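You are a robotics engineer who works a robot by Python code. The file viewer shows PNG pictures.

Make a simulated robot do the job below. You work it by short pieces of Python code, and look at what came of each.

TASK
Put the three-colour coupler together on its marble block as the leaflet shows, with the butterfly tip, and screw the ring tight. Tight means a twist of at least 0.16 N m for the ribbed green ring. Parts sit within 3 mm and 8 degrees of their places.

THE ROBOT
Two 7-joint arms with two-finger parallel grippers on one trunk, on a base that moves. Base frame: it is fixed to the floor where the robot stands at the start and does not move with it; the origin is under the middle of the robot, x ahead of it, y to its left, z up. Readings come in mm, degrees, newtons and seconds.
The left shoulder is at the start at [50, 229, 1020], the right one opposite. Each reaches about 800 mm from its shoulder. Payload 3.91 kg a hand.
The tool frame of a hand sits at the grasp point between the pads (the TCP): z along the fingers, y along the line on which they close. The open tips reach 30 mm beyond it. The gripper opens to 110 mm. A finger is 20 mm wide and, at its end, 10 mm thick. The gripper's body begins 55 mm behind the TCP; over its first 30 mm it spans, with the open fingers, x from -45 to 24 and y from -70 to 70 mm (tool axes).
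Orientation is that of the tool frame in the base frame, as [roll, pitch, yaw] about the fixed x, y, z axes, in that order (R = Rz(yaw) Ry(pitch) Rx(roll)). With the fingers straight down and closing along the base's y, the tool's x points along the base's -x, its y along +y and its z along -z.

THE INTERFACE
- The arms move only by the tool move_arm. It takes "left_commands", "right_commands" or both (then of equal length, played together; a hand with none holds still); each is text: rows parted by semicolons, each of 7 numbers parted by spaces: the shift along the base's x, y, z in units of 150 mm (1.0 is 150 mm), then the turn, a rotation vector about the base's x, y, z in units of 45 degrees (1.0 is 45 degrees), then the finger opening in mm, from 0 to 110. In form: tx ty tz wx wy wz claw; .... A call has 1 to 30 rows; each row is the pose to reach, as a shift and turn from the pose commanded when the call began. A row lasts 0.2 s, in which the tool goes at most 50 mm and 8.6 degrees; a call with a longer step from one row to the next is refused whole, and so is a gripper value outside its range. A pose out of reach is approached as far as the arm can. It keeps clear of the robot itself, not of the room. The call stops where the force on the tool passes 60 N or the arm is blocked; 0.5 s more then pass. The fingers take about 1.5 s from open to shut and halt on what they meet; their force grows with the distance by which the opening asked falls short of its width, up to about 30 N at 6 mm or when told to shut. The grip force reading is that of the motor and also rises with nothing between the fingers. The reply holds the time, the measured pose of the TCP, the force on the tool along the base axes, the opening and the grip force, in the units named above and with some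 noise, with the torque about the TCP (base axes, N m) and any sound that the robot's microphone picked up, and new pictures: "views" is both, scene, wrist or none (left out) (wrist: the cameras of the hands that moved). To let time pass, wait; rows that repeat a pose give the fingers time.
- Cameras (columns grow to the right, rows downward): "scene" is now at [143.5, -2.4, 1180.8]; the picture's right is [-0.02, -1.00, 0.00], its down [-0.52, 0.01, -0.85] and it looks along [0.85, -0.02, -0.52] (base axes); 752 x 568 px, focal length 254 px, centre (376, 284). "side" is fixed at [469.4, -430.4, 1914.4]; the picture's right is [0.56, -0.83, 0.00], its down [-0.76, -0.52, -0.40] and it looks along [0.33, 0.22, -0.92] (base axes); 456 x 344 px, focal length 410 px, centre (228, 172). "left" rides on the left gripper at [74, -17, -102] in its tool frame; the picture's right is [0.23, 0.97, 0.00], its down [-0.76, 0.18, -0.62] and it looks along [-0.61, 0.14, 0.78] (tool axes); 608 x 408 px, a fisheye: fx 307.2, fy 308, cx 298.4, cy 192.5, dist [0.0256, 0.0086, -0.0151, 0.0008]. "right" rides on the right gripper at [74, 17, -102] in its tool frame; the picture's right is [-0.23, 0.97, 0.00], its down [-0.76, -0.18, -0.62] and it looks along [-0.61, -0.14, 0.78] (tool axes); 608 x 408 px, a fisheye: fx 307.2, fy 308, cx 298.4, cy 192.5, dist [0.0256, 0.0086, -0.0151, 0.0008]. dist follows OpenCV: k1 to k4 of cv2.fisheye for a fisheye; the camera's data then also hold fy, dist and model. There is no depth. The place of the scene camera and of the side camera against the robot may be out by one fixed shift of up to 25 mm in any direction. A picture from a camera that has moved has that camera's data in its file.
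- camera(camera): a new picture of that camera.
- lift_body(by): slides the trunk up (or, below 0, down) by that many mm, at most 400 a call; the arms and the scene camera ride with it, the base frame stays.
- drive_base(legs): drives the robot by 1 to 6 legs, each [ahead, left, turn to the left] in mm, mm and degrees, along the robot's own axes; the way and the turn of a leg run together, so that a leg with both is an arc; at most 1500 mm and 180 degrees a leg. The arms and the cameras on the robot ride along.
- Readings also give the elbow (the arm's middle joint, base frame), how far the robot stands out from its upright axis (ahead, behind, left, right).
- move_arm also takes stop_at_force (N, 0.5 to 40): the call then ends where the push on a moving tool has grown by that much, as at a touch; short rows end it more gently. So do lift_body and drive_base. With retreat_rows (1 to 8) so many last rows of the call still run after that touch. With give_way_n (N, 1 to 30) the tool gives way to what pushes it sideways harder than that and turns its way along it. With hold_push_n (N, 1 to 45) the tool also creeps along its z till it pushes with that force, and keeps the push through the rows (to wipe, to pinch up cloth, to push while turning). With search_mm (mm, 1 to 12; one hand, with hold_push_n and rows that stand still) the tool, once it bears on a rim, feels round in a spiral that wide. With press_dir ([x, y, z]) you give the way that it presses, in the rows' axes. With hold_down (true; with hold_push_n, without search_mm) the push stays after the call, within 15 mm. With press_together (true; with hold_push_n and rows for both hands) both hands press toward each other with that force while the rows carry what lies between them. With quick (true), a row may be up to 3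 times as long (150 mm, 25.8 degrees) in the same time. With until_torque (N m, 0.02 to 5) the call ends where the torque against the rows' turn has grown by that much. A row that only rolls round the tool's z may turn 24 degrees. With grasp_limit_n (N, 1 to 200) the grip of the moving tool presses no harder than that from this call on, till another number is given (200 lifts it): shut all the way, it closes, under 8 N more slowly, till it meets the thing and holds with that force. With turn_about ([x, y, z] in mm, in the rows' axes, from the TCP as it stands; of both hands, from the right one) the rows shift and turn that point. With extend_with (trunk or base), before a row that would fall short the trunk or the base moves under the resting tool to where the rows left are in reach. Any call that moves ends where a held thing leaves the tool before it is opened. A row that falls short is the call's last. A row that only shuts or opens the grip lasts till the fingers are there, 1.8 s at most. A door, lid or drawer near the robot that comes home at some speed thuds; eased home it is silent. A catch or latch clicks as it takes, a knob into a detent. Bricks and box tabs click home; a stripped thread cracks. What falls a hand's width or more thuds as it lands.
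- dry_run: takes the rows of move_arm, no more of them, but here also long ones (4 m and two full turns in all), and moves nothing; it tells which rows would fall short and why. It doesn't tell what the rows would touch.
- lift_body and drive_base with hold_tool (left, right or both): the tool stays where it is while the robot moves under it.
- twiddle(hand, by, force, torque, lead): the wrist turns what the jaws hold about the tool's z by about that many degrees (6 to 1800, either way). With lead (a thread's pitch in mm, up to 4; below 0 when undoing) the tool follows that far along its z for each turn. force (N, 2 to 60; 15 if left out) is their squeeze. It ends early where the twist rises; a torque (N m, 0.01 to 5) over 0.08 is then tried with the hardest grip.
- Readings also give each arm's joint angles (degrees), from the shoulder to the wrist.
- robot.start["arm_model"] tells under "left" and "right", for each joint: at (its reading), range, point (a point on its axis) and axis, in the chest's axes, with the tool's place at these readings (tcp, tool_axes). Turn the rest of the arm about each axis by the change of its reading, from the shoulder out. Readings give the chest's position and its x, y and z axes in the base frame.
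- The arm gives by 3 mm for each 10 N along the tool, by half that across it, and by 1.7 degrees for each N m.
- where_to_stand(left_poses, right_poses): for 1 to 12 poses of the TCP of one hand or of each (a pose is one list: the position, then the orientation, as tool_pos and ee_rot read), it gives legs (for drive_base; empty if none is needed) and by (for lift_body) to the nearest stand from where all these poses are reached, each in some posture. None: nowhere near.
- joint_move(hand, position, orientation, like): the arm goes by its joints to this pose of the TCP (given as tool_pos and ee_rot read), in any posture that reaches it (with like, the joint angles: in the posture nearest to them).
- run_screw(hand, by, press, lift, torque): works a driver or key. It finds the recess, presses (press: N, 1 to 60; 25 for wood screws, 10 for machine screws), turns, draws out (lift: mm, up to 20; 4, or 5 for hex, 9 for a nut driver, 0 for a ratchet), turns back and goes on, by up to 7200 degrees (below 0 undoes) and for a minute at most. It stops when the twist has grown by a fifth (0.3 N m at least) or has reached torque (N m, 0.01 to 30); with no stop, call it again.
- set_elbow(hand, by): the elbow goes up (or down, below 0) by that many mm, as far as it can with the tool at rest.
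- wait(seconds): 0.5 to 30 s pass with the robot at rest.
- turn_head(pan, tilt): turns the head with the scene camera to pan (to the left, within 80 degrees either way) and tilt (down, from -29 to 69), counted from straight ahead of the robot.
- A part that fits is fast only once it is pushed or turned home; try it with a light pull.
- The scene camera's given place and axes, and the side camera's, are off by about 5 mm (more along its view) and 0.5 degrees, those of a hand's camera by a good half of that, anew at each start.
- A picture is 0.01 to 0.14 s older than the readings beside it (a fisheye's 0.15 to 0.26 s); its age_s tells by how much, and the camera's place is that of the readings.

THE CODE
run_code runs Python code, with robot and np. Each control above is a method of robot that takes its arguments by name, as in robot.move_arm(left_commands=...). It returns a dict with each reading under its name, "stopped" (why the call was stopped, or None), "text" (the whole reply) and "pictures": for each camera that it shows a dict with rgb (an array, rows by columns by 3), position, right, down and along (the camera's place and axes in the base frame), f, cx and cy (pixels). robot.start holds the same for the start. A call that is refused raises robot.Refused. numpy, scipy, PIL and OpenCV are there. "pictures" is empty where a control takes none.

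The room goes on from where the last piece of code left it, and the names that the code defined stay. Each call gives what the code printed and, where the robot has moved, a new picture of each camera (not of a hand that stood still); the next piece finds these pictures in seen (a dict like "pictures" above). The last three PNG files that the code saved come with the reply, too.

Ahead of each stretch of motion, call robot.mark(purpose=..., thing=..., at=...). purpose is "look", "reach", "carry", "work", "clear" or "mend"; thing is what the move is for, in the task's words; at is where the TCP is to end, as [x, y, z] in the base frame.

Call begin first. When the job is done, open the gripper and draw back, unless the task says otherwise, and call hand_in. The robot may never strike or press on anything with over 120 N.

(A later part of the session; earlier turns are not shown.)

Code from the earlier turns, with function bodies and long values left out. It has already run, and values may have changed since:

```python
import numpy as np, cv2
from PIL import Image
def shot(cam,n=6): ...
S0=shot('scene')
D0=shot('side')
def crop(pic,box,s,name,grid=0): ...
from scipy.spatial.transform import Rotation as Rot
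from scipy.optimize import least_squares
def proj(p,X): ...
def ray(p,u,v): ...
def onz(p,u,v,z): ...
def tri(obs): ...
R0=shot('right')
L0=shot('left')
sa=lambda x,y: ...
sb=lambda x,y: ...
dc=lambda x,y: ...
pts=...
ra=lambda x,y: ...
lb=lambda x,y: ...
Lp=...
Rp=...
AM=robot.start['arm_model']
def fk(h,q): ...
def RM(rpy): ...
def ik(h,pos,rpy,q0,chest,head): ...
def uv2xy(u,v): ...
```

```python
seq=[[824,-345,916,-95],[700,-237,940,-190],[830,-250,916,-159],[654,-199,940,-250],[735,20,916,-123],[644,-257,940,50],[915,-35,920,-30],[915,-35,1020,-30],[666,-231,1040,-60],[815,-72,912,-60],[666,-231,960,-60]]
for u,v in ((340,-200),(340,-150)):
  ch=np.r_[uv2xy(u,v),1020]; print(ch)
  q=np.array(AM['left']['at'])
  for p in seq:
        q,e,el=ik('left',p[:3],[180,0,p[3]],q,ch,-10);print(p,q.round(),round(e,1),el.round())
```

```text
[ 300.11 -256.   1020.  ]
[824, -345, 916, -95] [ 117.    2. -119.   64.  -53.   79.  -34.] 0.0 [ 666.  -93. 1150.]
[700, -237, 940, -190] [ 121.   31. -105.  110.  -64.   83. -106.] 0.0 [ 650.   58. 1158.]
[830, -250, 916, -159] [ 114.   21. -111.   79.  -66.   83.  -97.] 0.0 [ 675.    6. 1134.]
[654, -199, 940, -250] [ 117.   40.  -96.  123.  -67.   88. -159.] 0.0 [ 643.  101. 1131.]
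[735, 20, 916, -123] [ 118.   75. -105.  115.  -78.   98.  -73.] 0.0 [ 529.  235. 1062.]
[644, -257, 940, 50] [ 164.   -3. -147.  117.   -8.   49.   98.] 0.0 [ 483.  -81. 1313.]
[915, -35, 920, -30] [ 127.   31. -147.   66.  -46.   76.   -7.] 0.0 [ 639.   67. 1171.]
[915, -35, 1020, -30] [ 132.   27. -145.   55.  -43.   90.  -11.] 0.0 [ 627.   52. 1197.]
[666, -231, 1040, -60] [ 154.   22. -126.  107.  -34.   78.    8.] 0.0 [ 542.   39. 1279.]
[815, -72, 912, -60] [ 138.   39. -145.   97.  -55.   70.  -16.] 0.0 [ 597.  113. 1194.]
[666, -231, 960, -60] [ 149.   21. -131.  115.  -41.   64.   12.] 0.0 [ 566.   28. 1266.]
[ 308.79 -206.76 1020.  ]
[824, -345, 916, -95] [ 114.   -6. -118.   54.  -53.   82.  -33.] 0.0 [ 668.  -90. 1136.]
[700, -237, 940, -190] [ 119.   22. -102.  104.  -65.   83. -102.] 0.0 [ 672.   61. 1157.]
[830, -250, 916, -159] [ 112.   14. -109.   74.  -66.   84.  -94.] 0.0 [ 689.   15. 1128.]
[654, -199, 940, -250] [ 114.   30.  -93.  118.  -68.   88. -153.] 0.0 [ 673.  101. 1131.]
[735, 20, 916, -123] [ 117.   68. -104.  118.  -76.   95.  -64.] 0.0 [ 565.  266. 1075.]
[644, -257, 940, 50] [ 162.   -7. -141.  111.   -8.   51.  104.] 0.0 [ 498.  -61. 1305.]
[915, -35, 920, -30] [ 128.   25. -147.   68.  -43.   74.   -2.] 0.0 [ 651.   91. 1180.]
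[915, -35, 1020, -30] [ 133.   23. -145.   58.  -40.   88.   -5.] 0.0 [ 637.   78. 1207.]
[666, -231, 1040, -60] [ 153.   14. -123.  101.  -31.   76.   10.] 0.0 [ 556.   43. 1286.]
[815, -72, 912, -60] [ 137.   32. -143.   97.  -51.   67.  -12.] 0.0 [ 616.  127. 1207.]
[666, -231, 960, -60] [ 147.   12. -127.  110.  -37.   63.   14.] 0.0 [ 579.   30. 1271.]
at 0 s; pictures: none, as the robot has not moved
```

```python
b=uv2xy(340,-180); at=np.r_[b+uv2xy(400,112),1187]
robot.mark(purpose="reach",thing="pink coupler segment",at=[float(x) for x in at])
r=robot.drive_base(legs=[[322,-209,-10]]); print(r['text']); last=r
```

```text
t: 2.7
left_tool_pos: [717.7, -191.0, 1187.5]
left_ee_rot: [-180.0, -0.1, 170.1]
left_ft_force: [-0.5, -0.1, 0.6]
left_torque: [0.01, -0.02, -0.02]
left_grip_width: 110.0
left_grasp_force: 0.1
left_joint angles: [138.3, 22.8, -94.6, 73.1, -49.3, 115.2, -122.1]
left_elbow: [602.3, 49.3, 1239.4]
right_tool_pos: [622.1, -591.9, 1138.4]
right_ee_rot: [180.0, 0.0, 170.0]
right_ft_force: [-0.6, 0.6, 0.6]
right_torque: [-0.01, 0.01, -0.04]
right_grip_width: 110.4
right_grasp_force: 0.0
right_joint angles: [-14.7, 136.2, 41.9, 91.4, -43.5, 103.9, -149.0]
right_elbow: [348.1, -681.4, 1243.8]
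trunk travel left (down, up): [-240.0, 263.0]
robot x, y, heading: [304.1, -234.3, -10.0]
stands out: [448.0, 295.0, 396.0, 508.0]
chest position: [302.5, -234.2, 1020.0]
chest axes: [[0.985, -0.1725, -0.0002], [0.1725, 0.985, 0.0001], [0.0001, -0.0002, 1.0]]
head pan, tilt: [-1.2, 31.4]
at 3 s; pictures: scene, right, left, side
```

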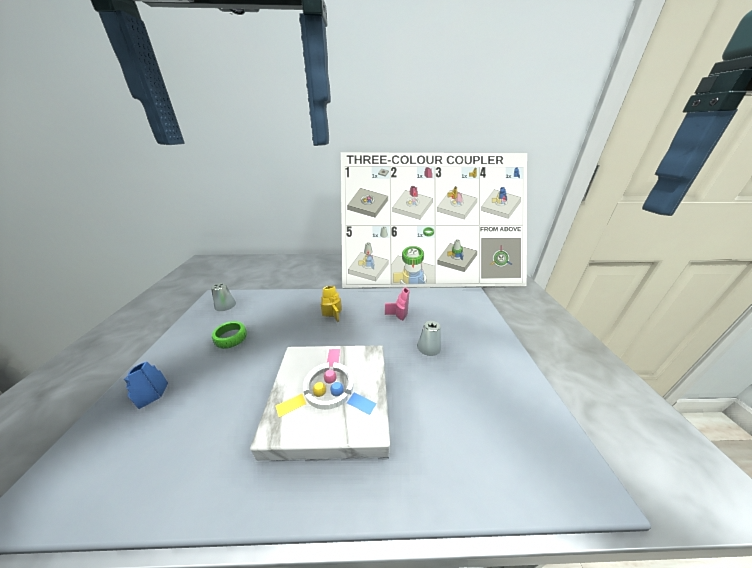

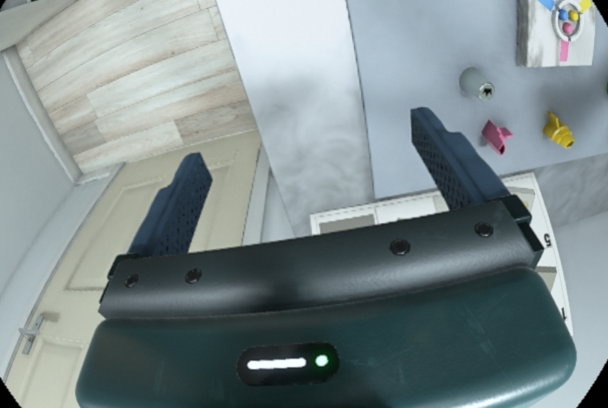

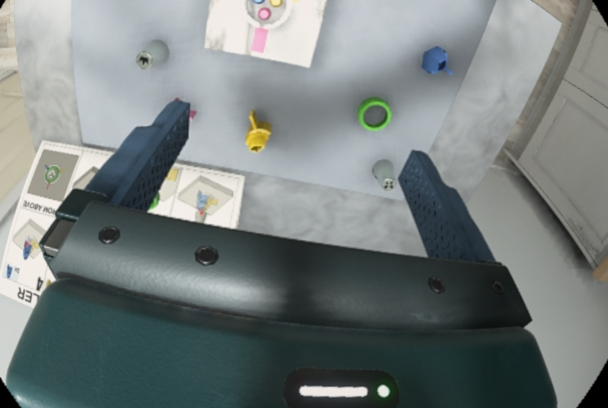

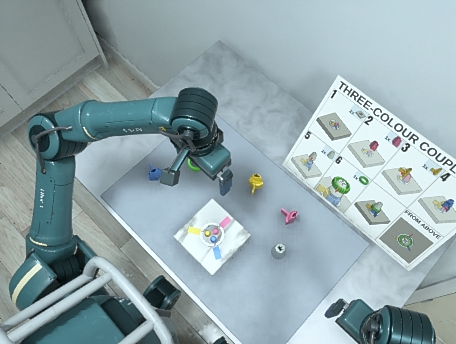

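```python
def shot(cam,n=5):
    ims=[];ps=[];rs=[]
    for i in range(n):
        r=robot.camera(camera=cam); p=r['pictures'][cam]; ims.append(p['rgb'].astype(np.float32)); ps.append(p); rs.append(r)
    q=dict(p); q['rgb']=np.clip(np.mean(ims,0)+.5,0,255).astype(np.uint8); q['cam']=cam
    for k in ('position','right','down','along'): q[k]=np.mean([p[k] for p in ps],0)
    q['sd']=np.std([p['position'] for p in ps],0); q['r']=rs
    return q
S1=shot('scene');L1=shot('left');R1=shot('right');D1=shot('side')
print(L1['r'][0]['text']); print(L1['r'][0].keys()); print(L1['sd'],L1['position'],S1['position'])
crop(S1,(335,148,532,292),7,'a.png')
crop(S1,(245,275,455,465),6,'b.png')
crop(S1,(115,275,255,415),8,'c.png')
```

```text
taken
dict_keys(['stopped', 'text', 'taken', 'pictures'])
[0. 0. 0.] [ 640.7 -195.7 1290.7] [ 443.5 -261.1 1180.7]
at 3 s; pictures: a.png, b.png, c.png
```

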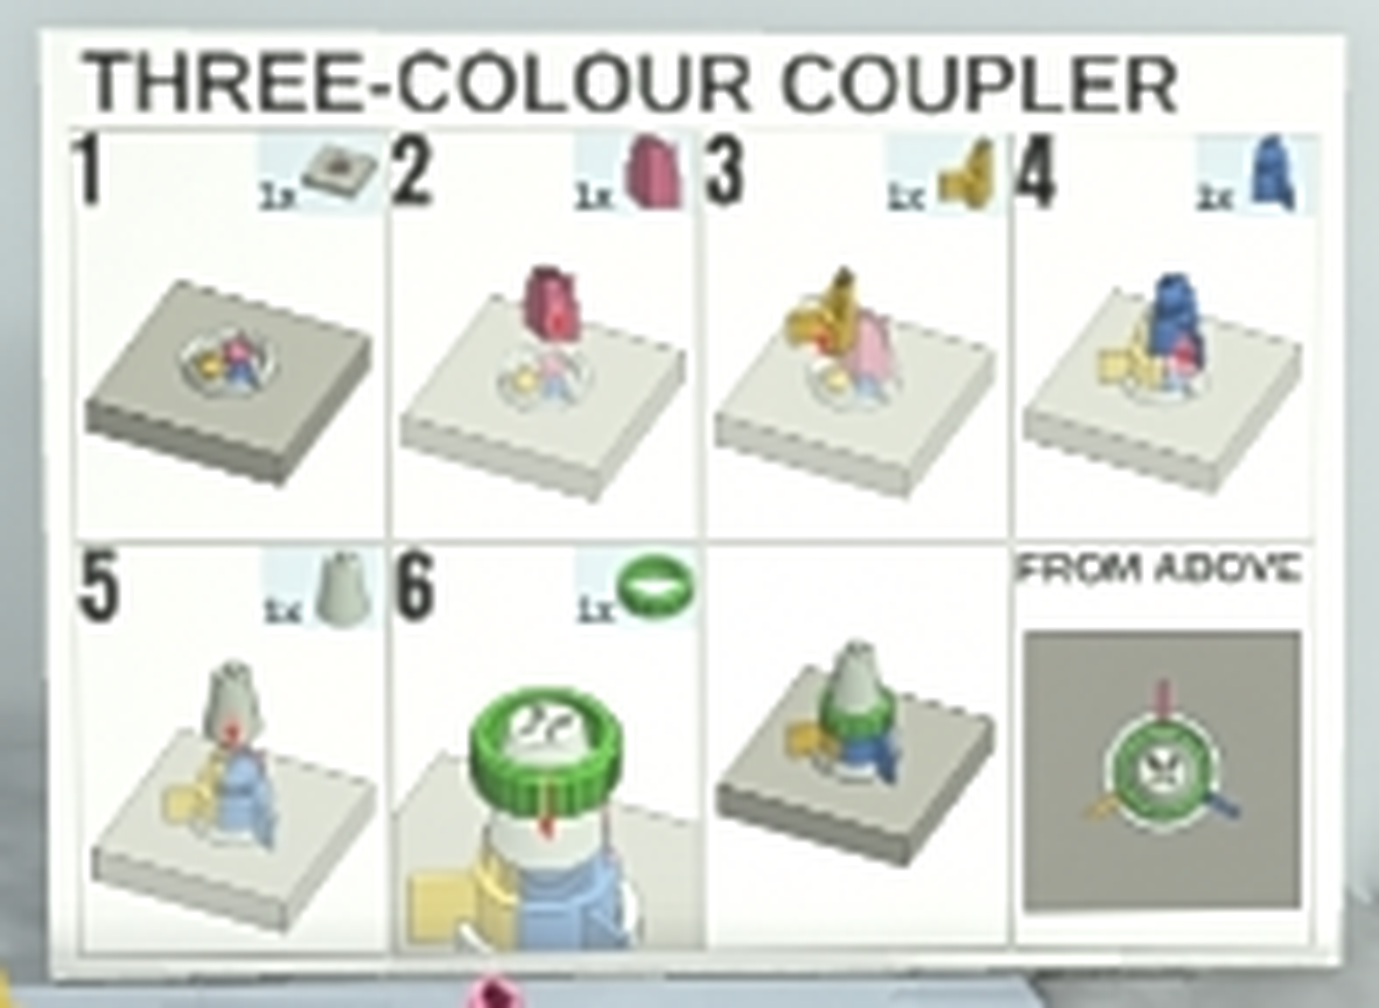

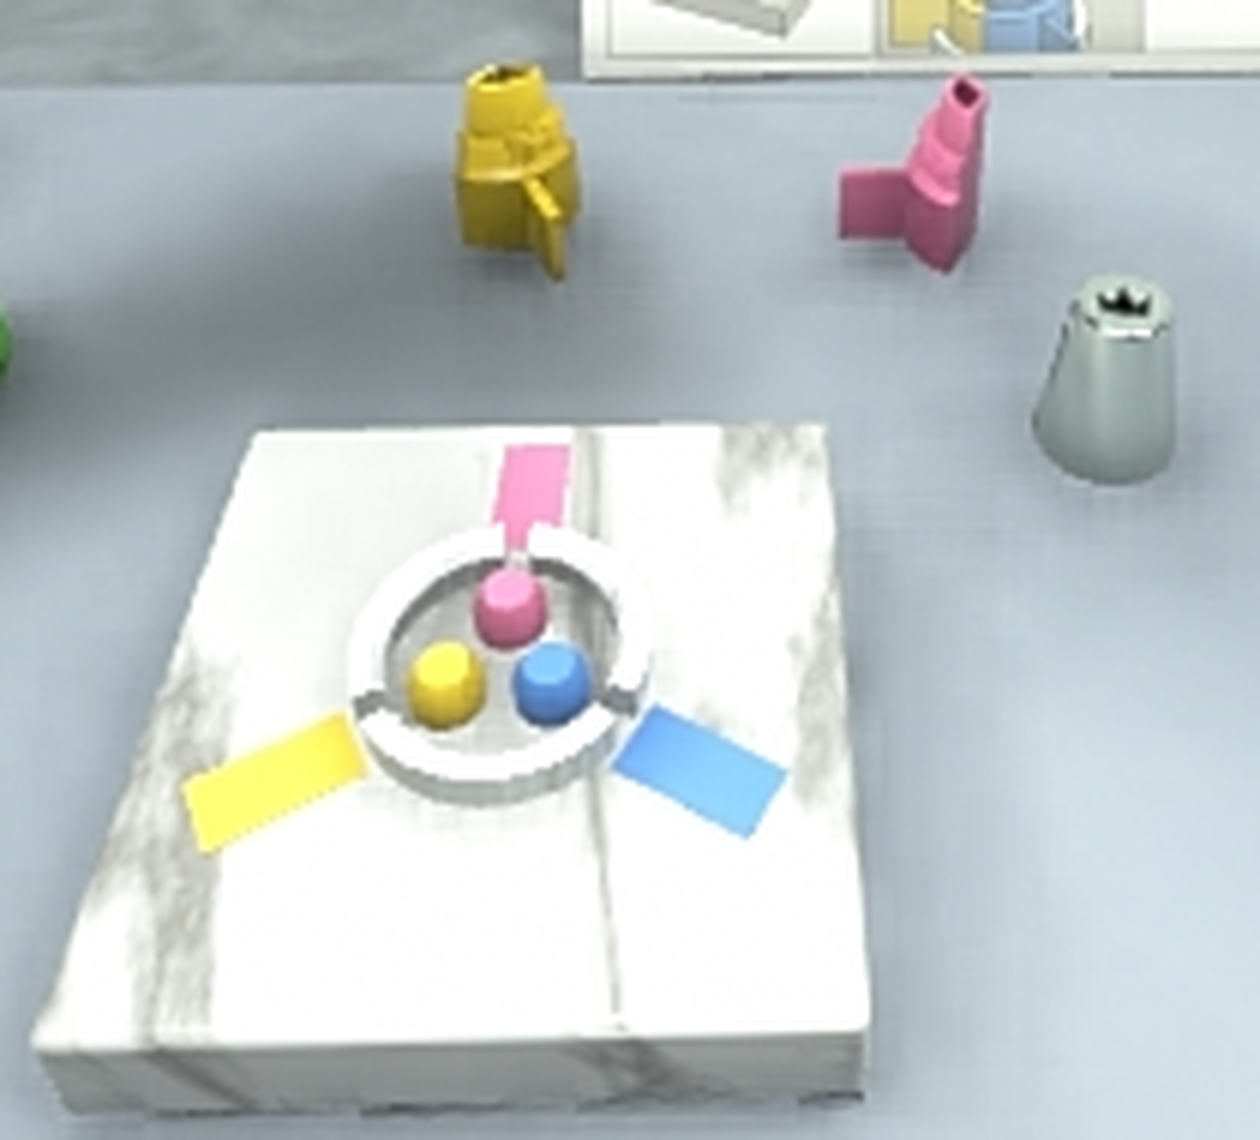

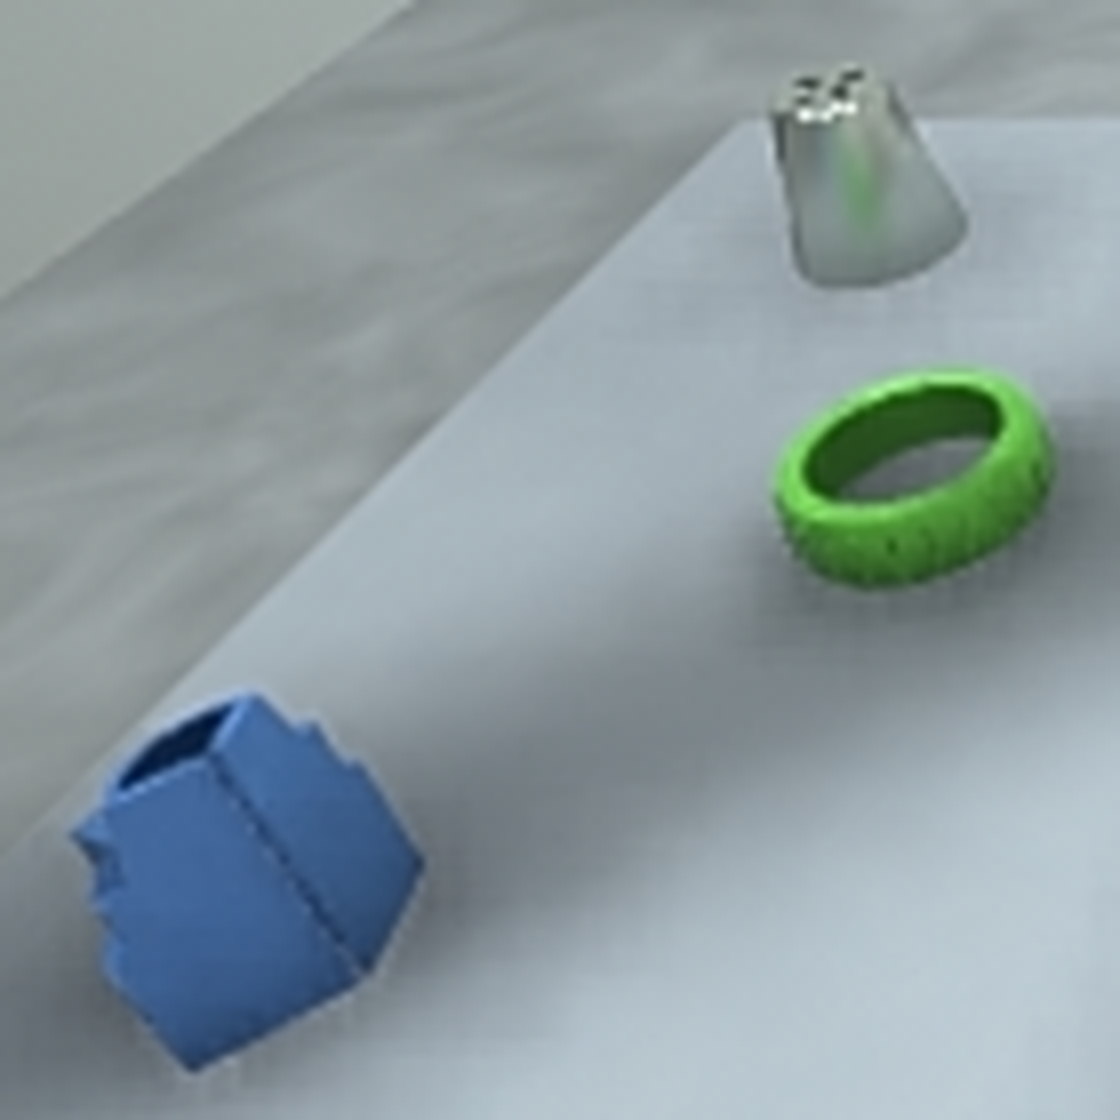

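```python
crop(L1,(125,0,335,160),6,'a.png')
crop(L1,(345,35,465,200),7,'b.png')
crop(R1,(450,0,608,165),7,'c.png')
```

```text
at 3 s; pictures: a.png, b.png, c.png
```

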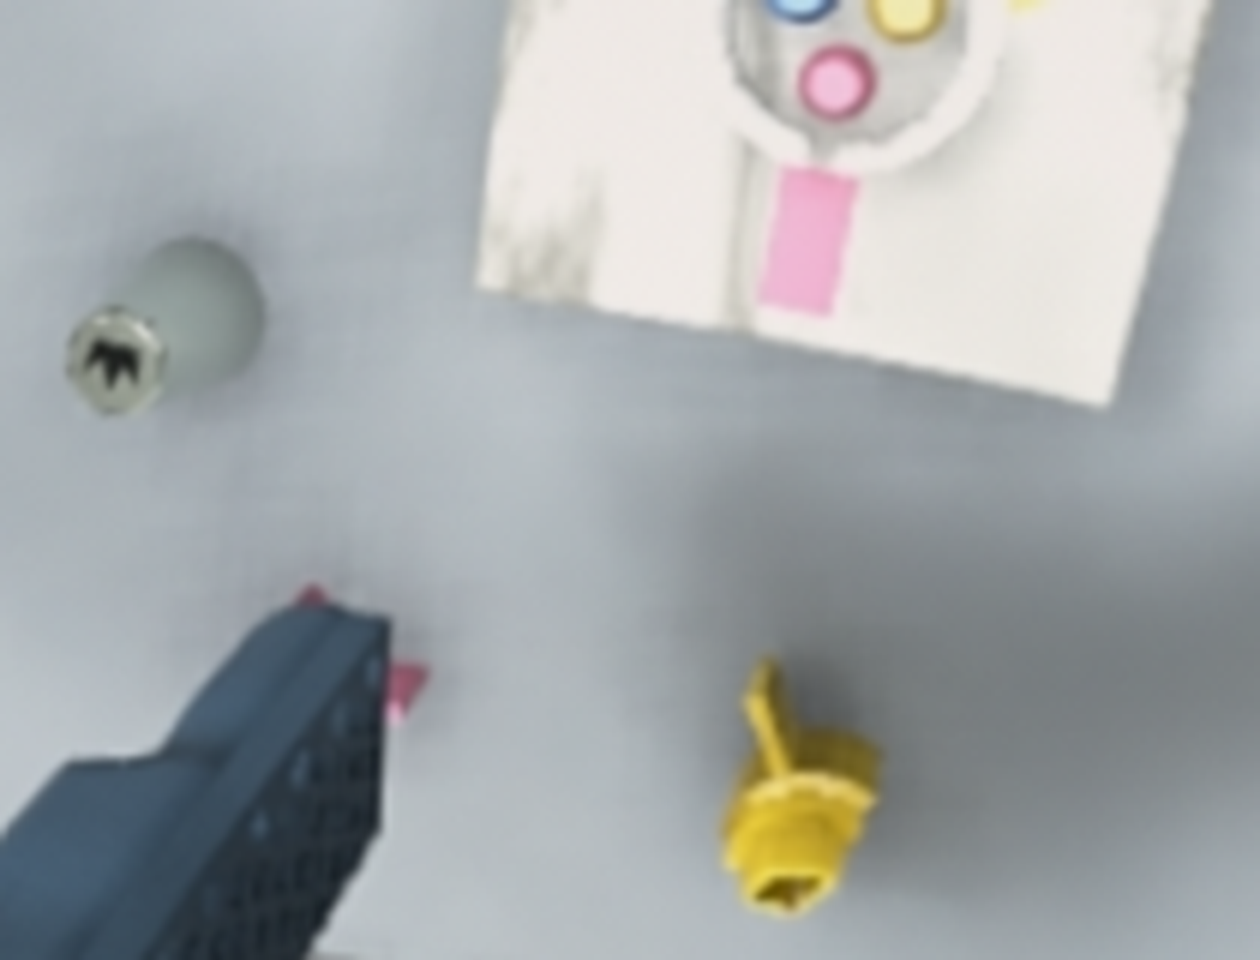

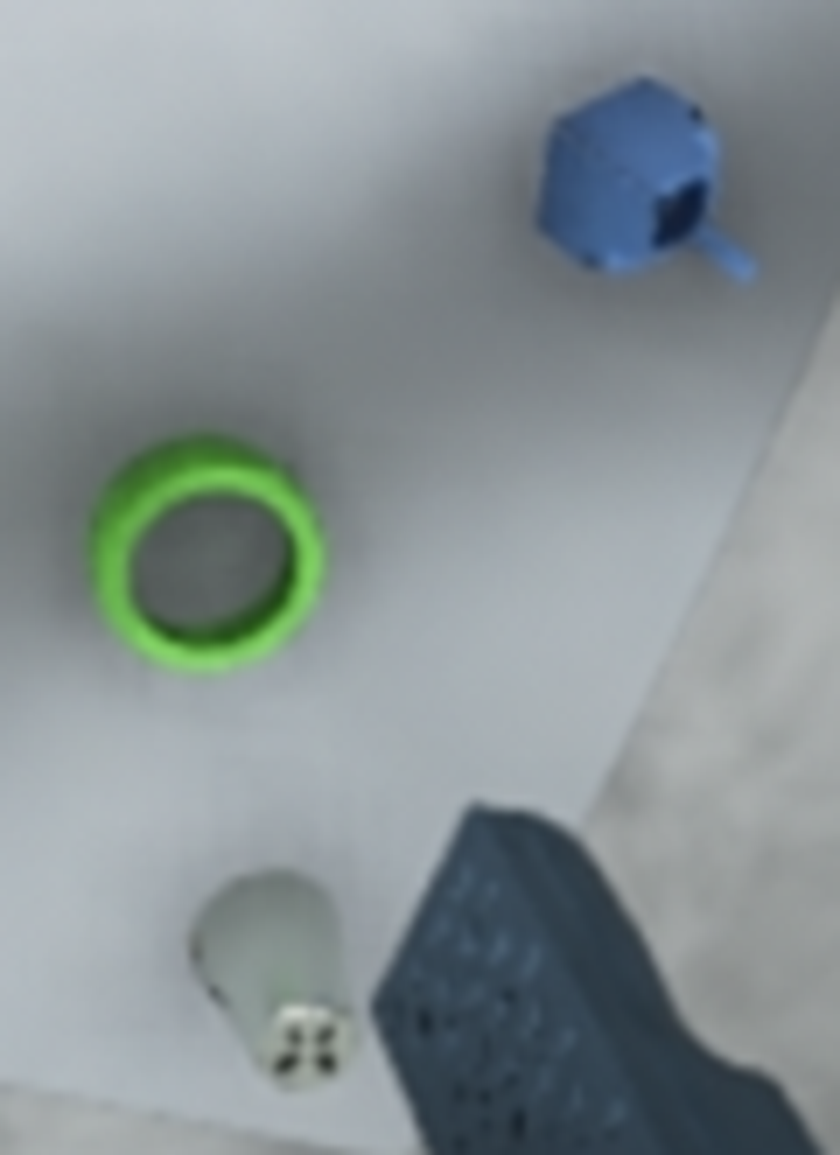

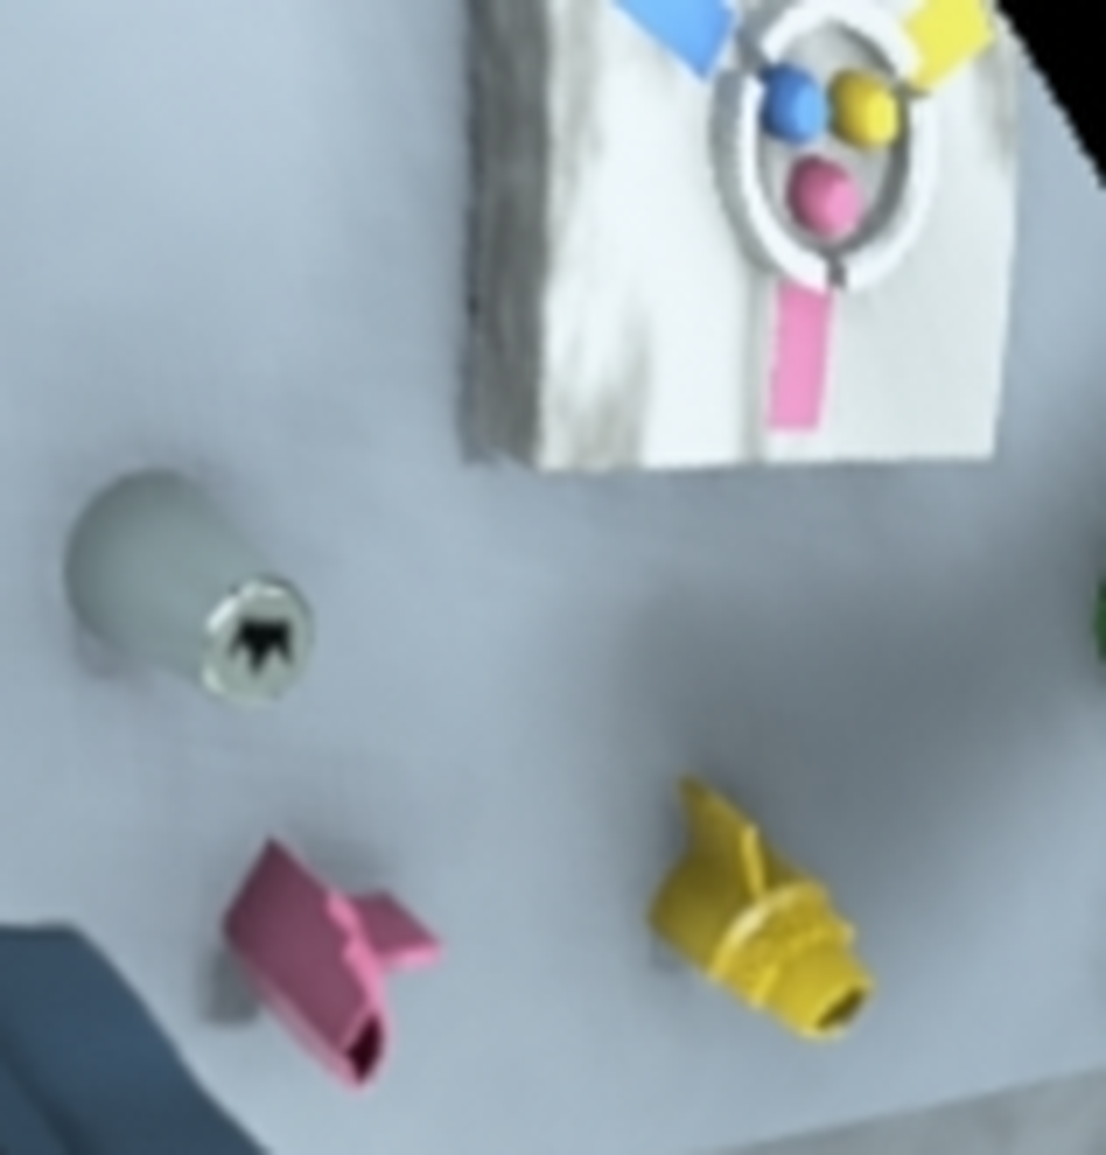

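```python
S0['cam']='scene';D0['cam']='side';R0['cam']='right';L0['cam']='left'
OBS=[]
def add(p,org,s,d,sig=0.5):
    for k,(x,y) in d.items(): OBS.append((k,p,org[0]+x/s,org[1]+y/s,sig))
add(S0,(435,220),11,dict(FL=(145,685),FR=(912,745),BR=(722,418),BL=(87,372),tipS=(1063,328)))
add(S0,(355,215),14,dict(ring=(643,455),tipB=(437,160)))
add(D0,(130,105),6,dict(FL=(262,790),FR=(494,1022),BR=(724,780),BL=(494,562),ring=(400,337),tipB=(457,108),tipS=(900,858),pL=(587,667),pR=(611,694)))
add(R0,(320,170),9,dict(FR=(172,233),FL=(977,197),b1=(246,436),b2=(290,382),y1=(846,354)))
add(L0,(0,100),5,dict(FR=(240,133),FL=(563,240),b1=(272,248),b2=(286,225),tipS=(120,432)))
add(S1,(245,275),6,dict(BL=(253,431),BR=(826,424),FR=(870,1029),FL=(31,1049),pL=(507,446),pR=(572,445),y1=(203,856),y2=(181,785),b1=(789,774),b2=(749,839),pegP=(512,587),pegY=(444,661),pegB=(553,660),tipS=(1123,305),
  Pfb=(839,238),Pft=(840,171),Pc=(947,272),Yfb=(557,281),Yft=(556,220)))
add(S1,(115,275),8,dict(Bat=(208,762),Bab=(364,978),Bc1=(195,1072),Bc2=(426,864),ring=(903,445),tipB=(827,93)))
add(L1,(125,0),6,dict(BR=(476,287),BL=(1110,408),pR=(758,304),pL=(831,318),pegP=(835,84),tipS=(116,361),Yfb=(768,656),Yft=(753,700),Pc=(313,584),Pfb=(430,665)))
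add(L1,(345,35),7,dict(ring=(213,568),tipB=(307,1048),Bab=(553,122),Bat=(643,192),Bc1=(646,76),Bc2=(537,222)))
add(R1,(450,0),7,dict(BR=(538,470),BL=(994,457),pR=(767,431),pL=(819,429),tipS=(258,640),Pc=(272,838),Pft=(440,945),Pfb=(388,893),Yfb=(688,777),Yft=(748,828)))
CAL={c:np.zeros(6) for c in ('scene','side','left','right')}; SH=np.zeros(3)
def cal(p,C=None,sh=None):
    C=CAL if C is None else C; sh=SH if sh is None else sh
    c=C[p['cam']];A=np.c_[p['right'],p['down'],p['along']]
    U,_,Vt=np.linalg.svd(A);A=U@Vt
    q=dict(p);q['position']=p['position']+A@c[:3]+(sh if p['cam'] in('scene','side') else 0)
    B=A@Rot.from_rotvec(np.radians(c[3:])).as_matrix();q['right'],q['down'],q['along']=B.T
    return q
def blockpts(b):
    x,y,z,yaw,hw,lr,lw,pr,ph=b;d={}
    def P(a,r,t,h=0): return np.array([x,y,z])+RM([0,0,yaw+a])@[r,t,h]
    d.update(FL=P(0,-hw,hw),FR=P(0,-hw,-hw),BL=P(0,hw,hw),BR=P(0,hw,-hw),pL=P(0,lr,lw),pR=P(0,lr,-lw),y1=P(120,lr,lw),y2=P(120,lr,-lw),b1=P(240,lr,lw),b2=P(240,lr,-lw),pegP=P(0,pr,0,ph),pegY=P(120,pr,0,ph),pegB=P(240,pr,0,ph))
    return d
BLK=np.array([666,-231,900,-10,70,64,8,12,12.])
def BA():
    global CAL,SH,BLK,PT
    bn=blockpts(BLK);free=sorted({o[0] for o in OBS if o[0] not in bn and sum(k[0]==o[0] for k in OBS)>1})
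    X0=[tri([(cal(o[1]),o[2],o[3]) for o in OBS if o[0]==k])[0] for k in free]
    cams=list(CAL);use=[o for o in OBS if o[0] in bn or o[0] in free]
    def un(x):
        C={c:x[6*i:6*i+6] for i,c in enumerate(cams)};d=blockpts(x[27:36]);d.update({k:x[36+3*i:39+3*i] for i,k in enumerate(free)});return C,x[24:27],x[27:36],d
    def f(x):
        C,sh,b,d=un(x);cc={};res=[]
        for k,p,u,v,sg in use:
            if id(p) not in cc: cc[id(p)]=cal(p,C,sh)
            res+=list((proj(cc[id(p)],d[k])[0]-[u,v])/sg)
        for c in cams: res+=list(C[c]/(np.array([4,4,7,.4,.4,.4]) if c in('scene','side') else np.array([2,2,3,.25,.25,.25])))
        return np.r_[res,sh/15]
    s=least_squares(f,np.r_[np.concatenate([CAL[c] for c in cams]),SH,BLK,np.ravel(X0)],loss='soft_l1',f_scale=2)
    CAL,SH,BLK,PT=un(s.x);sd=np.sqrt(np.diag(np.linalg.inv(s.jac.T@s.jac)))
    print('rms',np.sqrt(np.mean(s.fun**2)));print(CAL,SH);print('left sd',sd[12:18]);print('blk',BLK,sd[27:36])
    for k in free: print(k,PT[k])
    for i,o in enumerate(use):
        if np.hypot(*s.fun[2*i:2*i+2])>2.5: print('out',o[0],o[1]['cam'],s.fun[2*i:2*i+2]*o[4])
BA()
```

```text
rms 0.7094354216542625
{'scene': array([ 0.29,  0.58,  7.1 ,  0.02,  0.32, -0.12]), 'side': array([-1.18, -0.65, -2.12, -0.12, -0.31,  0.04]), 'left': array([ 0.44,  0.27,  4.64, -0.1 ,  0.09,  0.1 ]), 'right': array([-1.36, -0.19, -5.44,  0.07, -0.09, -0.28])} [ 14.38  16.43 -10.22]
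left sd [1.66 1.71 3.11 0.2  0.12 0.1 ]
blk [ 671.28 -230.23  894.58   -9.75   69.61   62.32    7.71   12.09   11.41] [2.48 1.76 2.81 0.14 0.2  0.25 0.21 0.34 0.63]
Bab [717.22 -14.32 869.39]
Bat [717.32 -14.53 920.9 ]
Bc1 [704.41   3.36 869.18]
Bc2 [738.55 -13.98 870.24]
Pc [ 806.87 -366.3   868.  ]
Pfb [ 829.21 -337.43  868.63]
Pft [ 829.51 -338.1   892.95]
Yfb [ 824.85 -250.13  869.23]
Yft [ 825.79 -250.89  892.48]
ring [817.15 -72.75 885.4 ]
tipB [918.58 -35.93 912.12]
tipS [ 735.42 -388.69  912.04]
out Bat left [ 1.25 -0.2 ]
at 3 s; pictures: none, as the robot has not moved
```

```python
ZM=869.0
Pa=onz(cal(R1),450+222/7,920/7,ZM);print('pink apex',Pa,onz(cal(R1),450+342/7,1050/7,ZM+51.5))
d=PT['Pfb']-Pa;print(np.linalg.norm(d),np.degrees(np.arctan2(d[1],d[0])))
d=PT['Pc']-Pa;print(np.linalg.norm(d),np.degrees(np.arctan2(d[1],d[0])))
a=onz(cal(S1),245+905/6,275+238/6,ZM);b=onz(cal(S1),245+839/6,275+238/6,ZM);d=b-a;print(a,b,np.linalg.norm(d),np.degrees(np.arctan2(d[1],d[0])))
a=onz(cal(L1),345+750/7,35+275/7,ZM+24);d=a-PT['Bab'];print('blue fin',a,np.linalg.norm(d[:2]),np.degrees(np.arctan2(d[1],d[0])))
CMD=dict(p=np.array(last['left_tool_pos'],float),yaw=170.1-360,g=110.)
def mkrows(way,yaw=None,g=None,vmax=42,wmax=8.2,n=None,yawspan=(0,1),gspan=(0,1),rnd=25,hold=0):
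    pts=np.array([CMD['p']]+[np.array(w,float) for w in way])
    # round the corners
    path=[pts[0]]
    for i in range(1,len(pts)-1):
        a,b,c=pts[i-1:i+2];r1=min(rnd,np.linalg.norm(a-b)*.5);r2=min(rnd,np.linalg.norm(c-b)*.5)
        p0=b+(a-b)/np.linalg.norm(a-b)*r1;p2=b+(c-b)/np.linalg.norm(c-b)*r2
        path+=[(1-t)**2*p0+2*t*(1-t)*b+t*t*p2 for t in np.linspace(0,1,10)]
    path=np.array(path+[pts[-1]]);s=np.r_[0,np.cumsum(np.linalg.norm(np.diff(path,axis=0),axis=1)+1e-9)]
    dy=0 if yaw is None else yaw-CMD['yaw'];g=CMD['g'] if g is None else g
    def ease(t,a=.2):
        t=np.clip(t,0,1);v=1/(1-a)
        return np.where(t<a,v*t*t/(2*a),np.where(t>1-a,1-v*(1-t)**2/(2*a),v*(t-a/2)))
    for N in range(n or 2,61):
        t=np.arange(0,N+1)/N;e=ease(t,.25)
        Pp=np.c_[[np.interp(e*s[-1],s,path[:,k]) for k in range(3)]].T
        Y=dy*ease((t-yawspan[0])/(yawspan[1]-yawspan[0]),.1)
        if np.linalg.norm(np.diff(Pp,axis=0),axis=1).max()<=vmax and np.abs(np.diff(Y)).max()<=wmax: break
    G=CMD['g']+(g-CMD['g'])*np.clip((t-gspan[0])/(gspan[1]-gspan[0]),0,1)
    rows=["%.5f %.5f %.5f 0 0 %.5f %.1f"%(*((Pp[i]-CMD['p'])/150),Y[i]/45,G[i]) for i in list(range(1,N+1))+[N]*hold]
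    return rows,dict(p=pts[-1],yaw=CMD['yaw']+dy,g=g)
def brief(r):
    print('stopped:',r['stopped']);
    for k in ('t','left_tool_pos','left_ee_rot','left_ft_force','left_torque','left_grip_width','left_grasp_force','left_joint angles','left_elbow','chest position'): print(k,r.get(k),end='; ')
    print()
    for l in r['text'].split('\n'):
        if not l.startswith(('t:','left_','right_','trunk','robot x','stands','chest','head')) or 'mean' in l: print('>>',l)
def go(way,yaw=None,g=None,kw={},**o):
    global last
    rows,new=mkrows(way,yaw,g,**o)
    r=robot.move_arm(left_commands=';'.join(rows),**kw);last=r;brief(r)
    CMD.update(new);print('rows',len(rows),'cmd',CMD,'err',np.array(r['left_tool_pos'])-CMD['p'])
    return r
def dry(way,yaw=None,g=None,**o):
    rows,new=mkrows(way,yaw,g,**o);print(len(rows),robot.dry_run(left_commands=';'.join(rows))['text'])
dry([[830,-346,1010],[830,-346,905]],yaw=-100,g=30)
```

```text
pink apex [ 822.11 -380.84  869.  ] [ 823.79 -379.99  920.5 ]
43.9894654205856 80.71800466075257
21.092706053433353 136.34599809706046
[ 824.86 -357.98  869.  ] [ 828.81 -337.69  869.  ] 20.670505364958952 78.9843635409362
blue fin [736.17  25.17 893.  ] 43.80470809313053 64.36619083195984
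13 every row is in reach
at 3 s; pictures: scene, side
```

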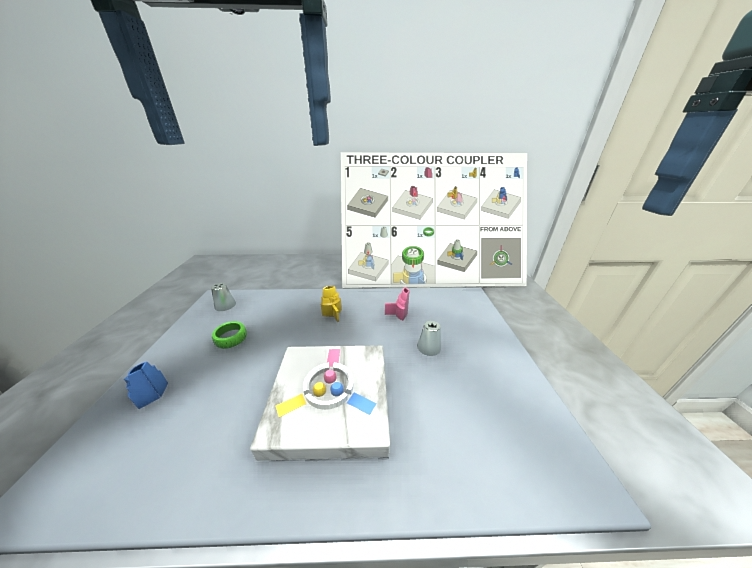

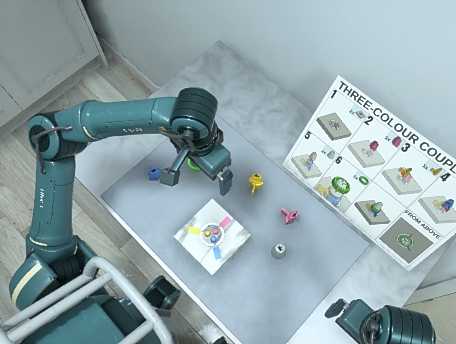

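```python
robot.mark(purpose="reach",thing="pink coupler segment",at=[828.2,-346.3,908])
r=go([[828.2,-346.3,1020],[828.2,-346.3,955]],yaw=-100,g=26,rnd=50)
L2=shot('left');S2=shot('scene');R2=shot('right');L2['rd']=r
crop(L2,(170,0,430,200),5,'a.png');crop(S2,(350,230,450,330),10,'b.png');crop(R2,(460,80,608,220),7,'c.png')
```

```text
stopped: None
t 5.8; left_tool_pos [829.0, -346.6, 954.9]; left_ee_rot [-179.7, -0.1, -99.7]; left_ft_force [-0.8, -0.4, -0.2]; left_torque [0.0, 0.01, 0.03]; left_grip_width 26.0; left_grasp_force 0.0; left_joint angles [120.6, -4.4, -123.3, 54.7, -44.9, 83.0, -42.8]; left_elbow [651.7, -101.7, 1168.3]; chest position [302.8, -234.4, 1020.2]; 
>> left joints allow a turn about the tool's z of: [130.0, -220.0]
rows 13 cmd {'p': array([ 828.2, -346.3,  955. ]), 'yaw': -100.0, 'g': 26} err [ 0.8 -0.3 -0.1]
at 6 s; pictures: scene, left, side, a.png, b.png, c.png
```

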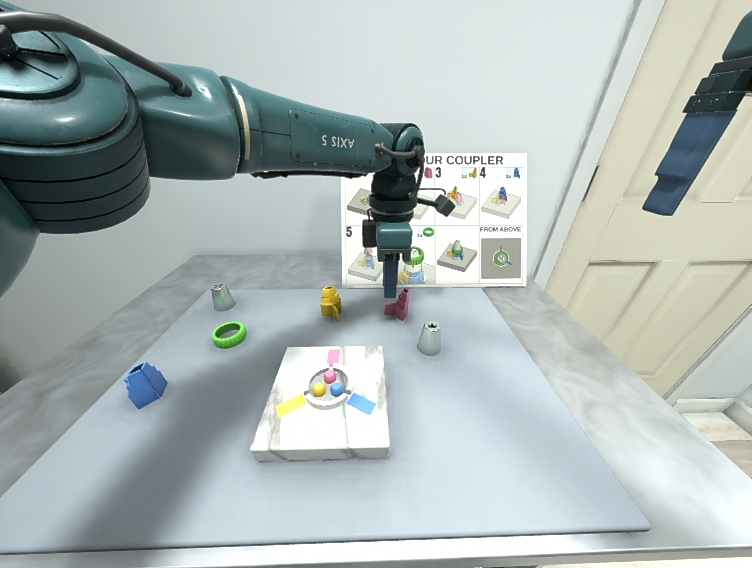

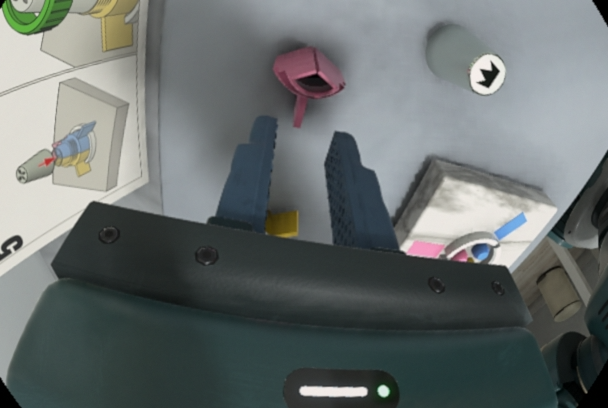

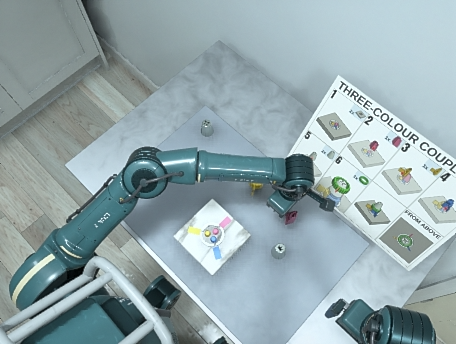

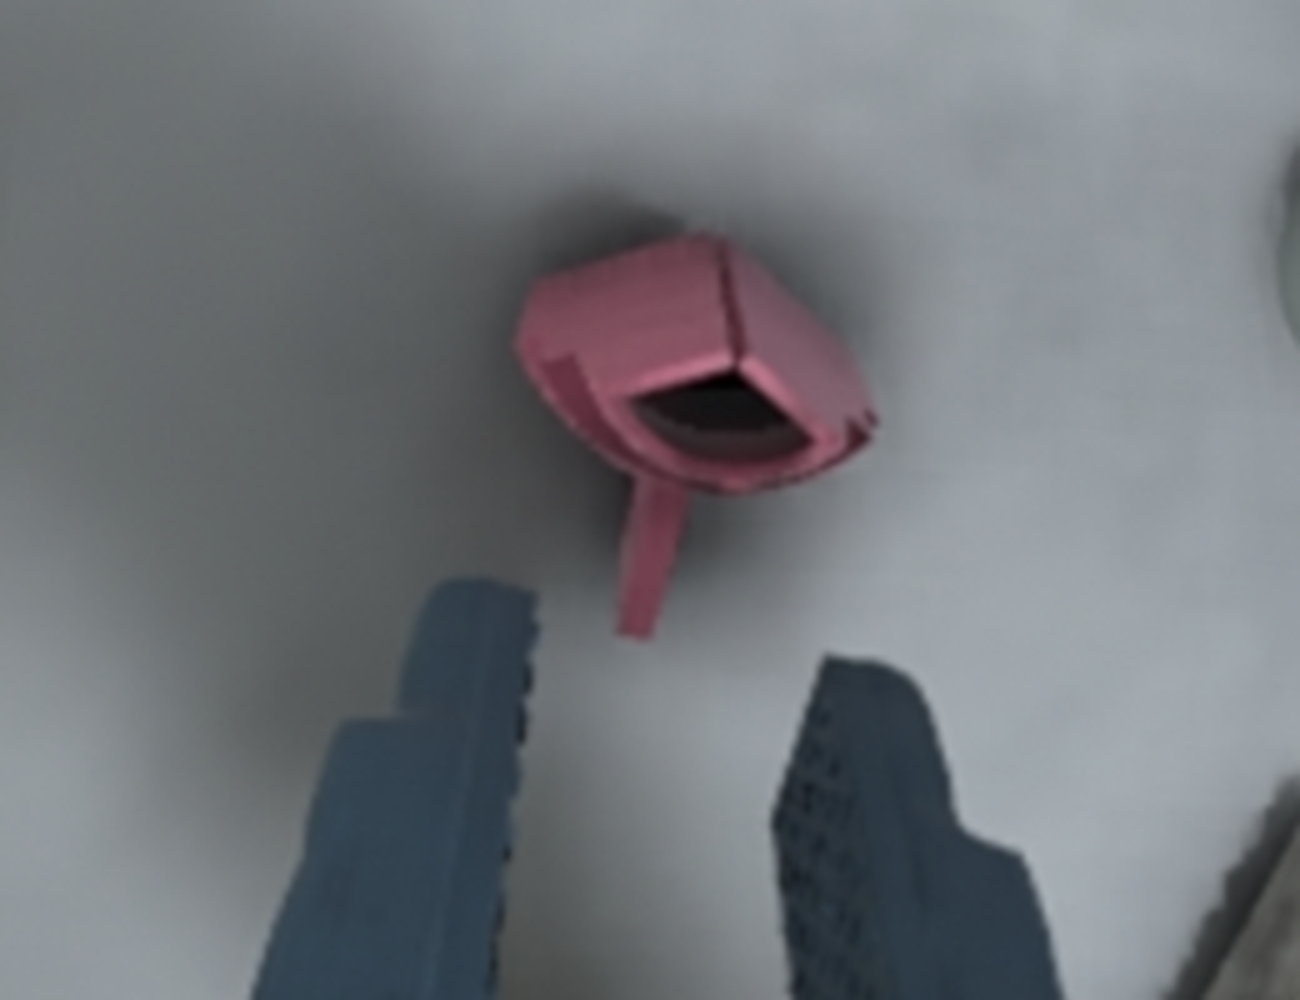

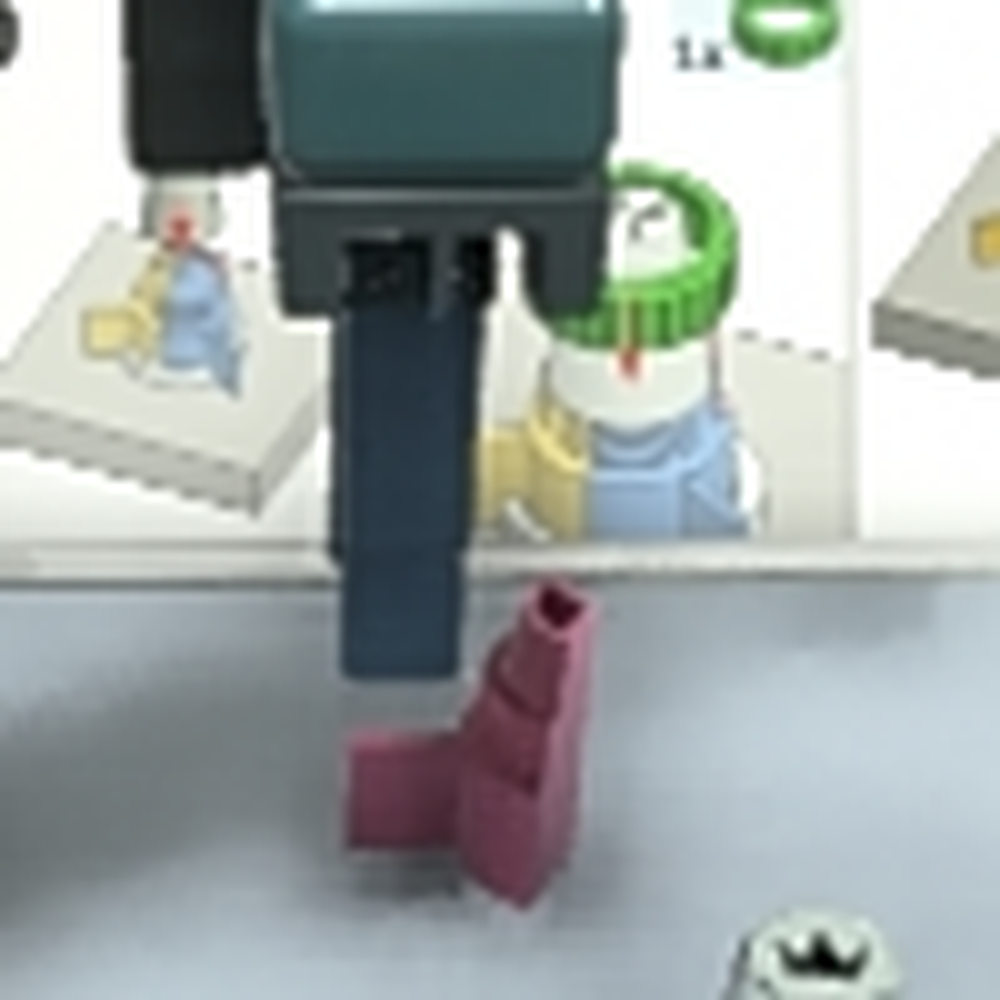

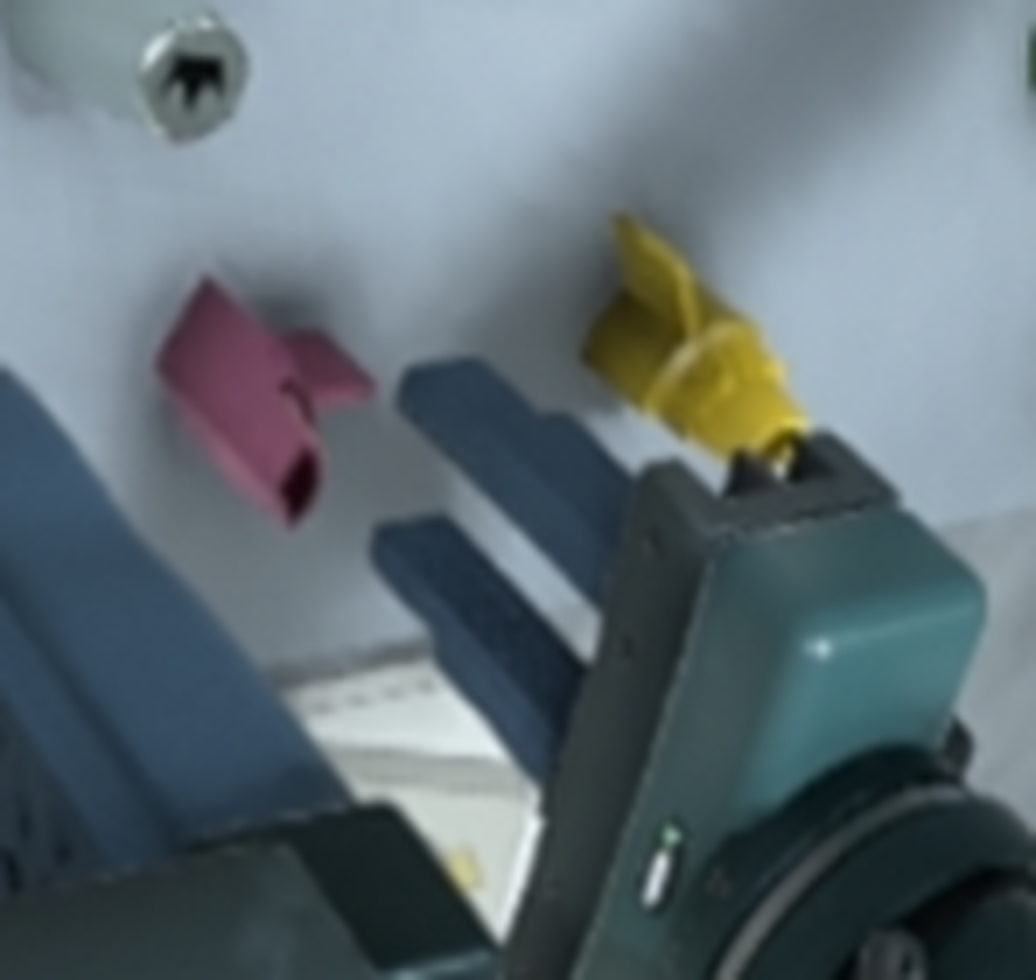

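```python
from PIL import ImageDraw
def ov(p,box,s,name,pts=None,lines=None,calib=True,gamma=1.0):
    q=cal(p) if calib else p
    rgb=(255*(p['rgb']/255.)**gamma).astype(np.uint8)
    im=Image.fromarray(rgb).crop(box);im=im.resize((int(im.width*s),int(im.height*s)),Image.BICUBIC);dr=ImageDraw.Draw(im)
    for X in (pts if pts is not None else []):
        u,v=(proj(q,X)[0]-box[:2])*s;dr.line([u-5,v,u+5,v],fill='red');dr.line([u,v-5,u,v+5],fill='red')
    for Ln in (lines or []):
        uv=(proj(q,Ln)-box[:2])*s;dr.line([tuple(a) for a in uv],fill=(0,255,255))
    im.save(name)
def tool(r): return np.array(r['left_tool_pos']),RM(r['left_ee_rot'])
for p,rd in ((L0,robot.start),(L2,L2['rd'])):
    t,R=tool(rd);print(R.T@(p['position']-t),(R.T@np.c_[p['right'],p['down'],p['along']]).T.round(4).tolist())
t,R=tool(L2['rd']);p=L2['rd']['pictures']
print(p.keys())
fp=[t+R@[a,b*13,30] for a in(10,-10) for b in(1,-1)]
ov(L2,(230,30,400,200),7,'a.png',pts=fp+[PT['Pft'],PT['Pc'],Pa,Pa+[0,0,51.5]],gamma=.7)
ov(L2,(385,140,565,275),7,'b.png',pts=list(blockpts(BLK).values()))
ov(L2,(415,10,525,110),9,'c.png',pts=[PT['tipS']])
```

```text
[  74.23  -17.67 -103.3 ] [[0.2264, 0.974, 0.0004], [-0.7612, 0.1772, -0.6239], [-0.6077, 0.1408, 0.7815]]
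[  73.98  -15.08 -101.89] [[0.226, 0.9742, 0.0011], [-0.7607, 0.1772, -0.6244], [-0.6084, 0.1402, 0.7811]]
dict_keys([])
at 6 s; pictures: a.png, b.png, c.png
```

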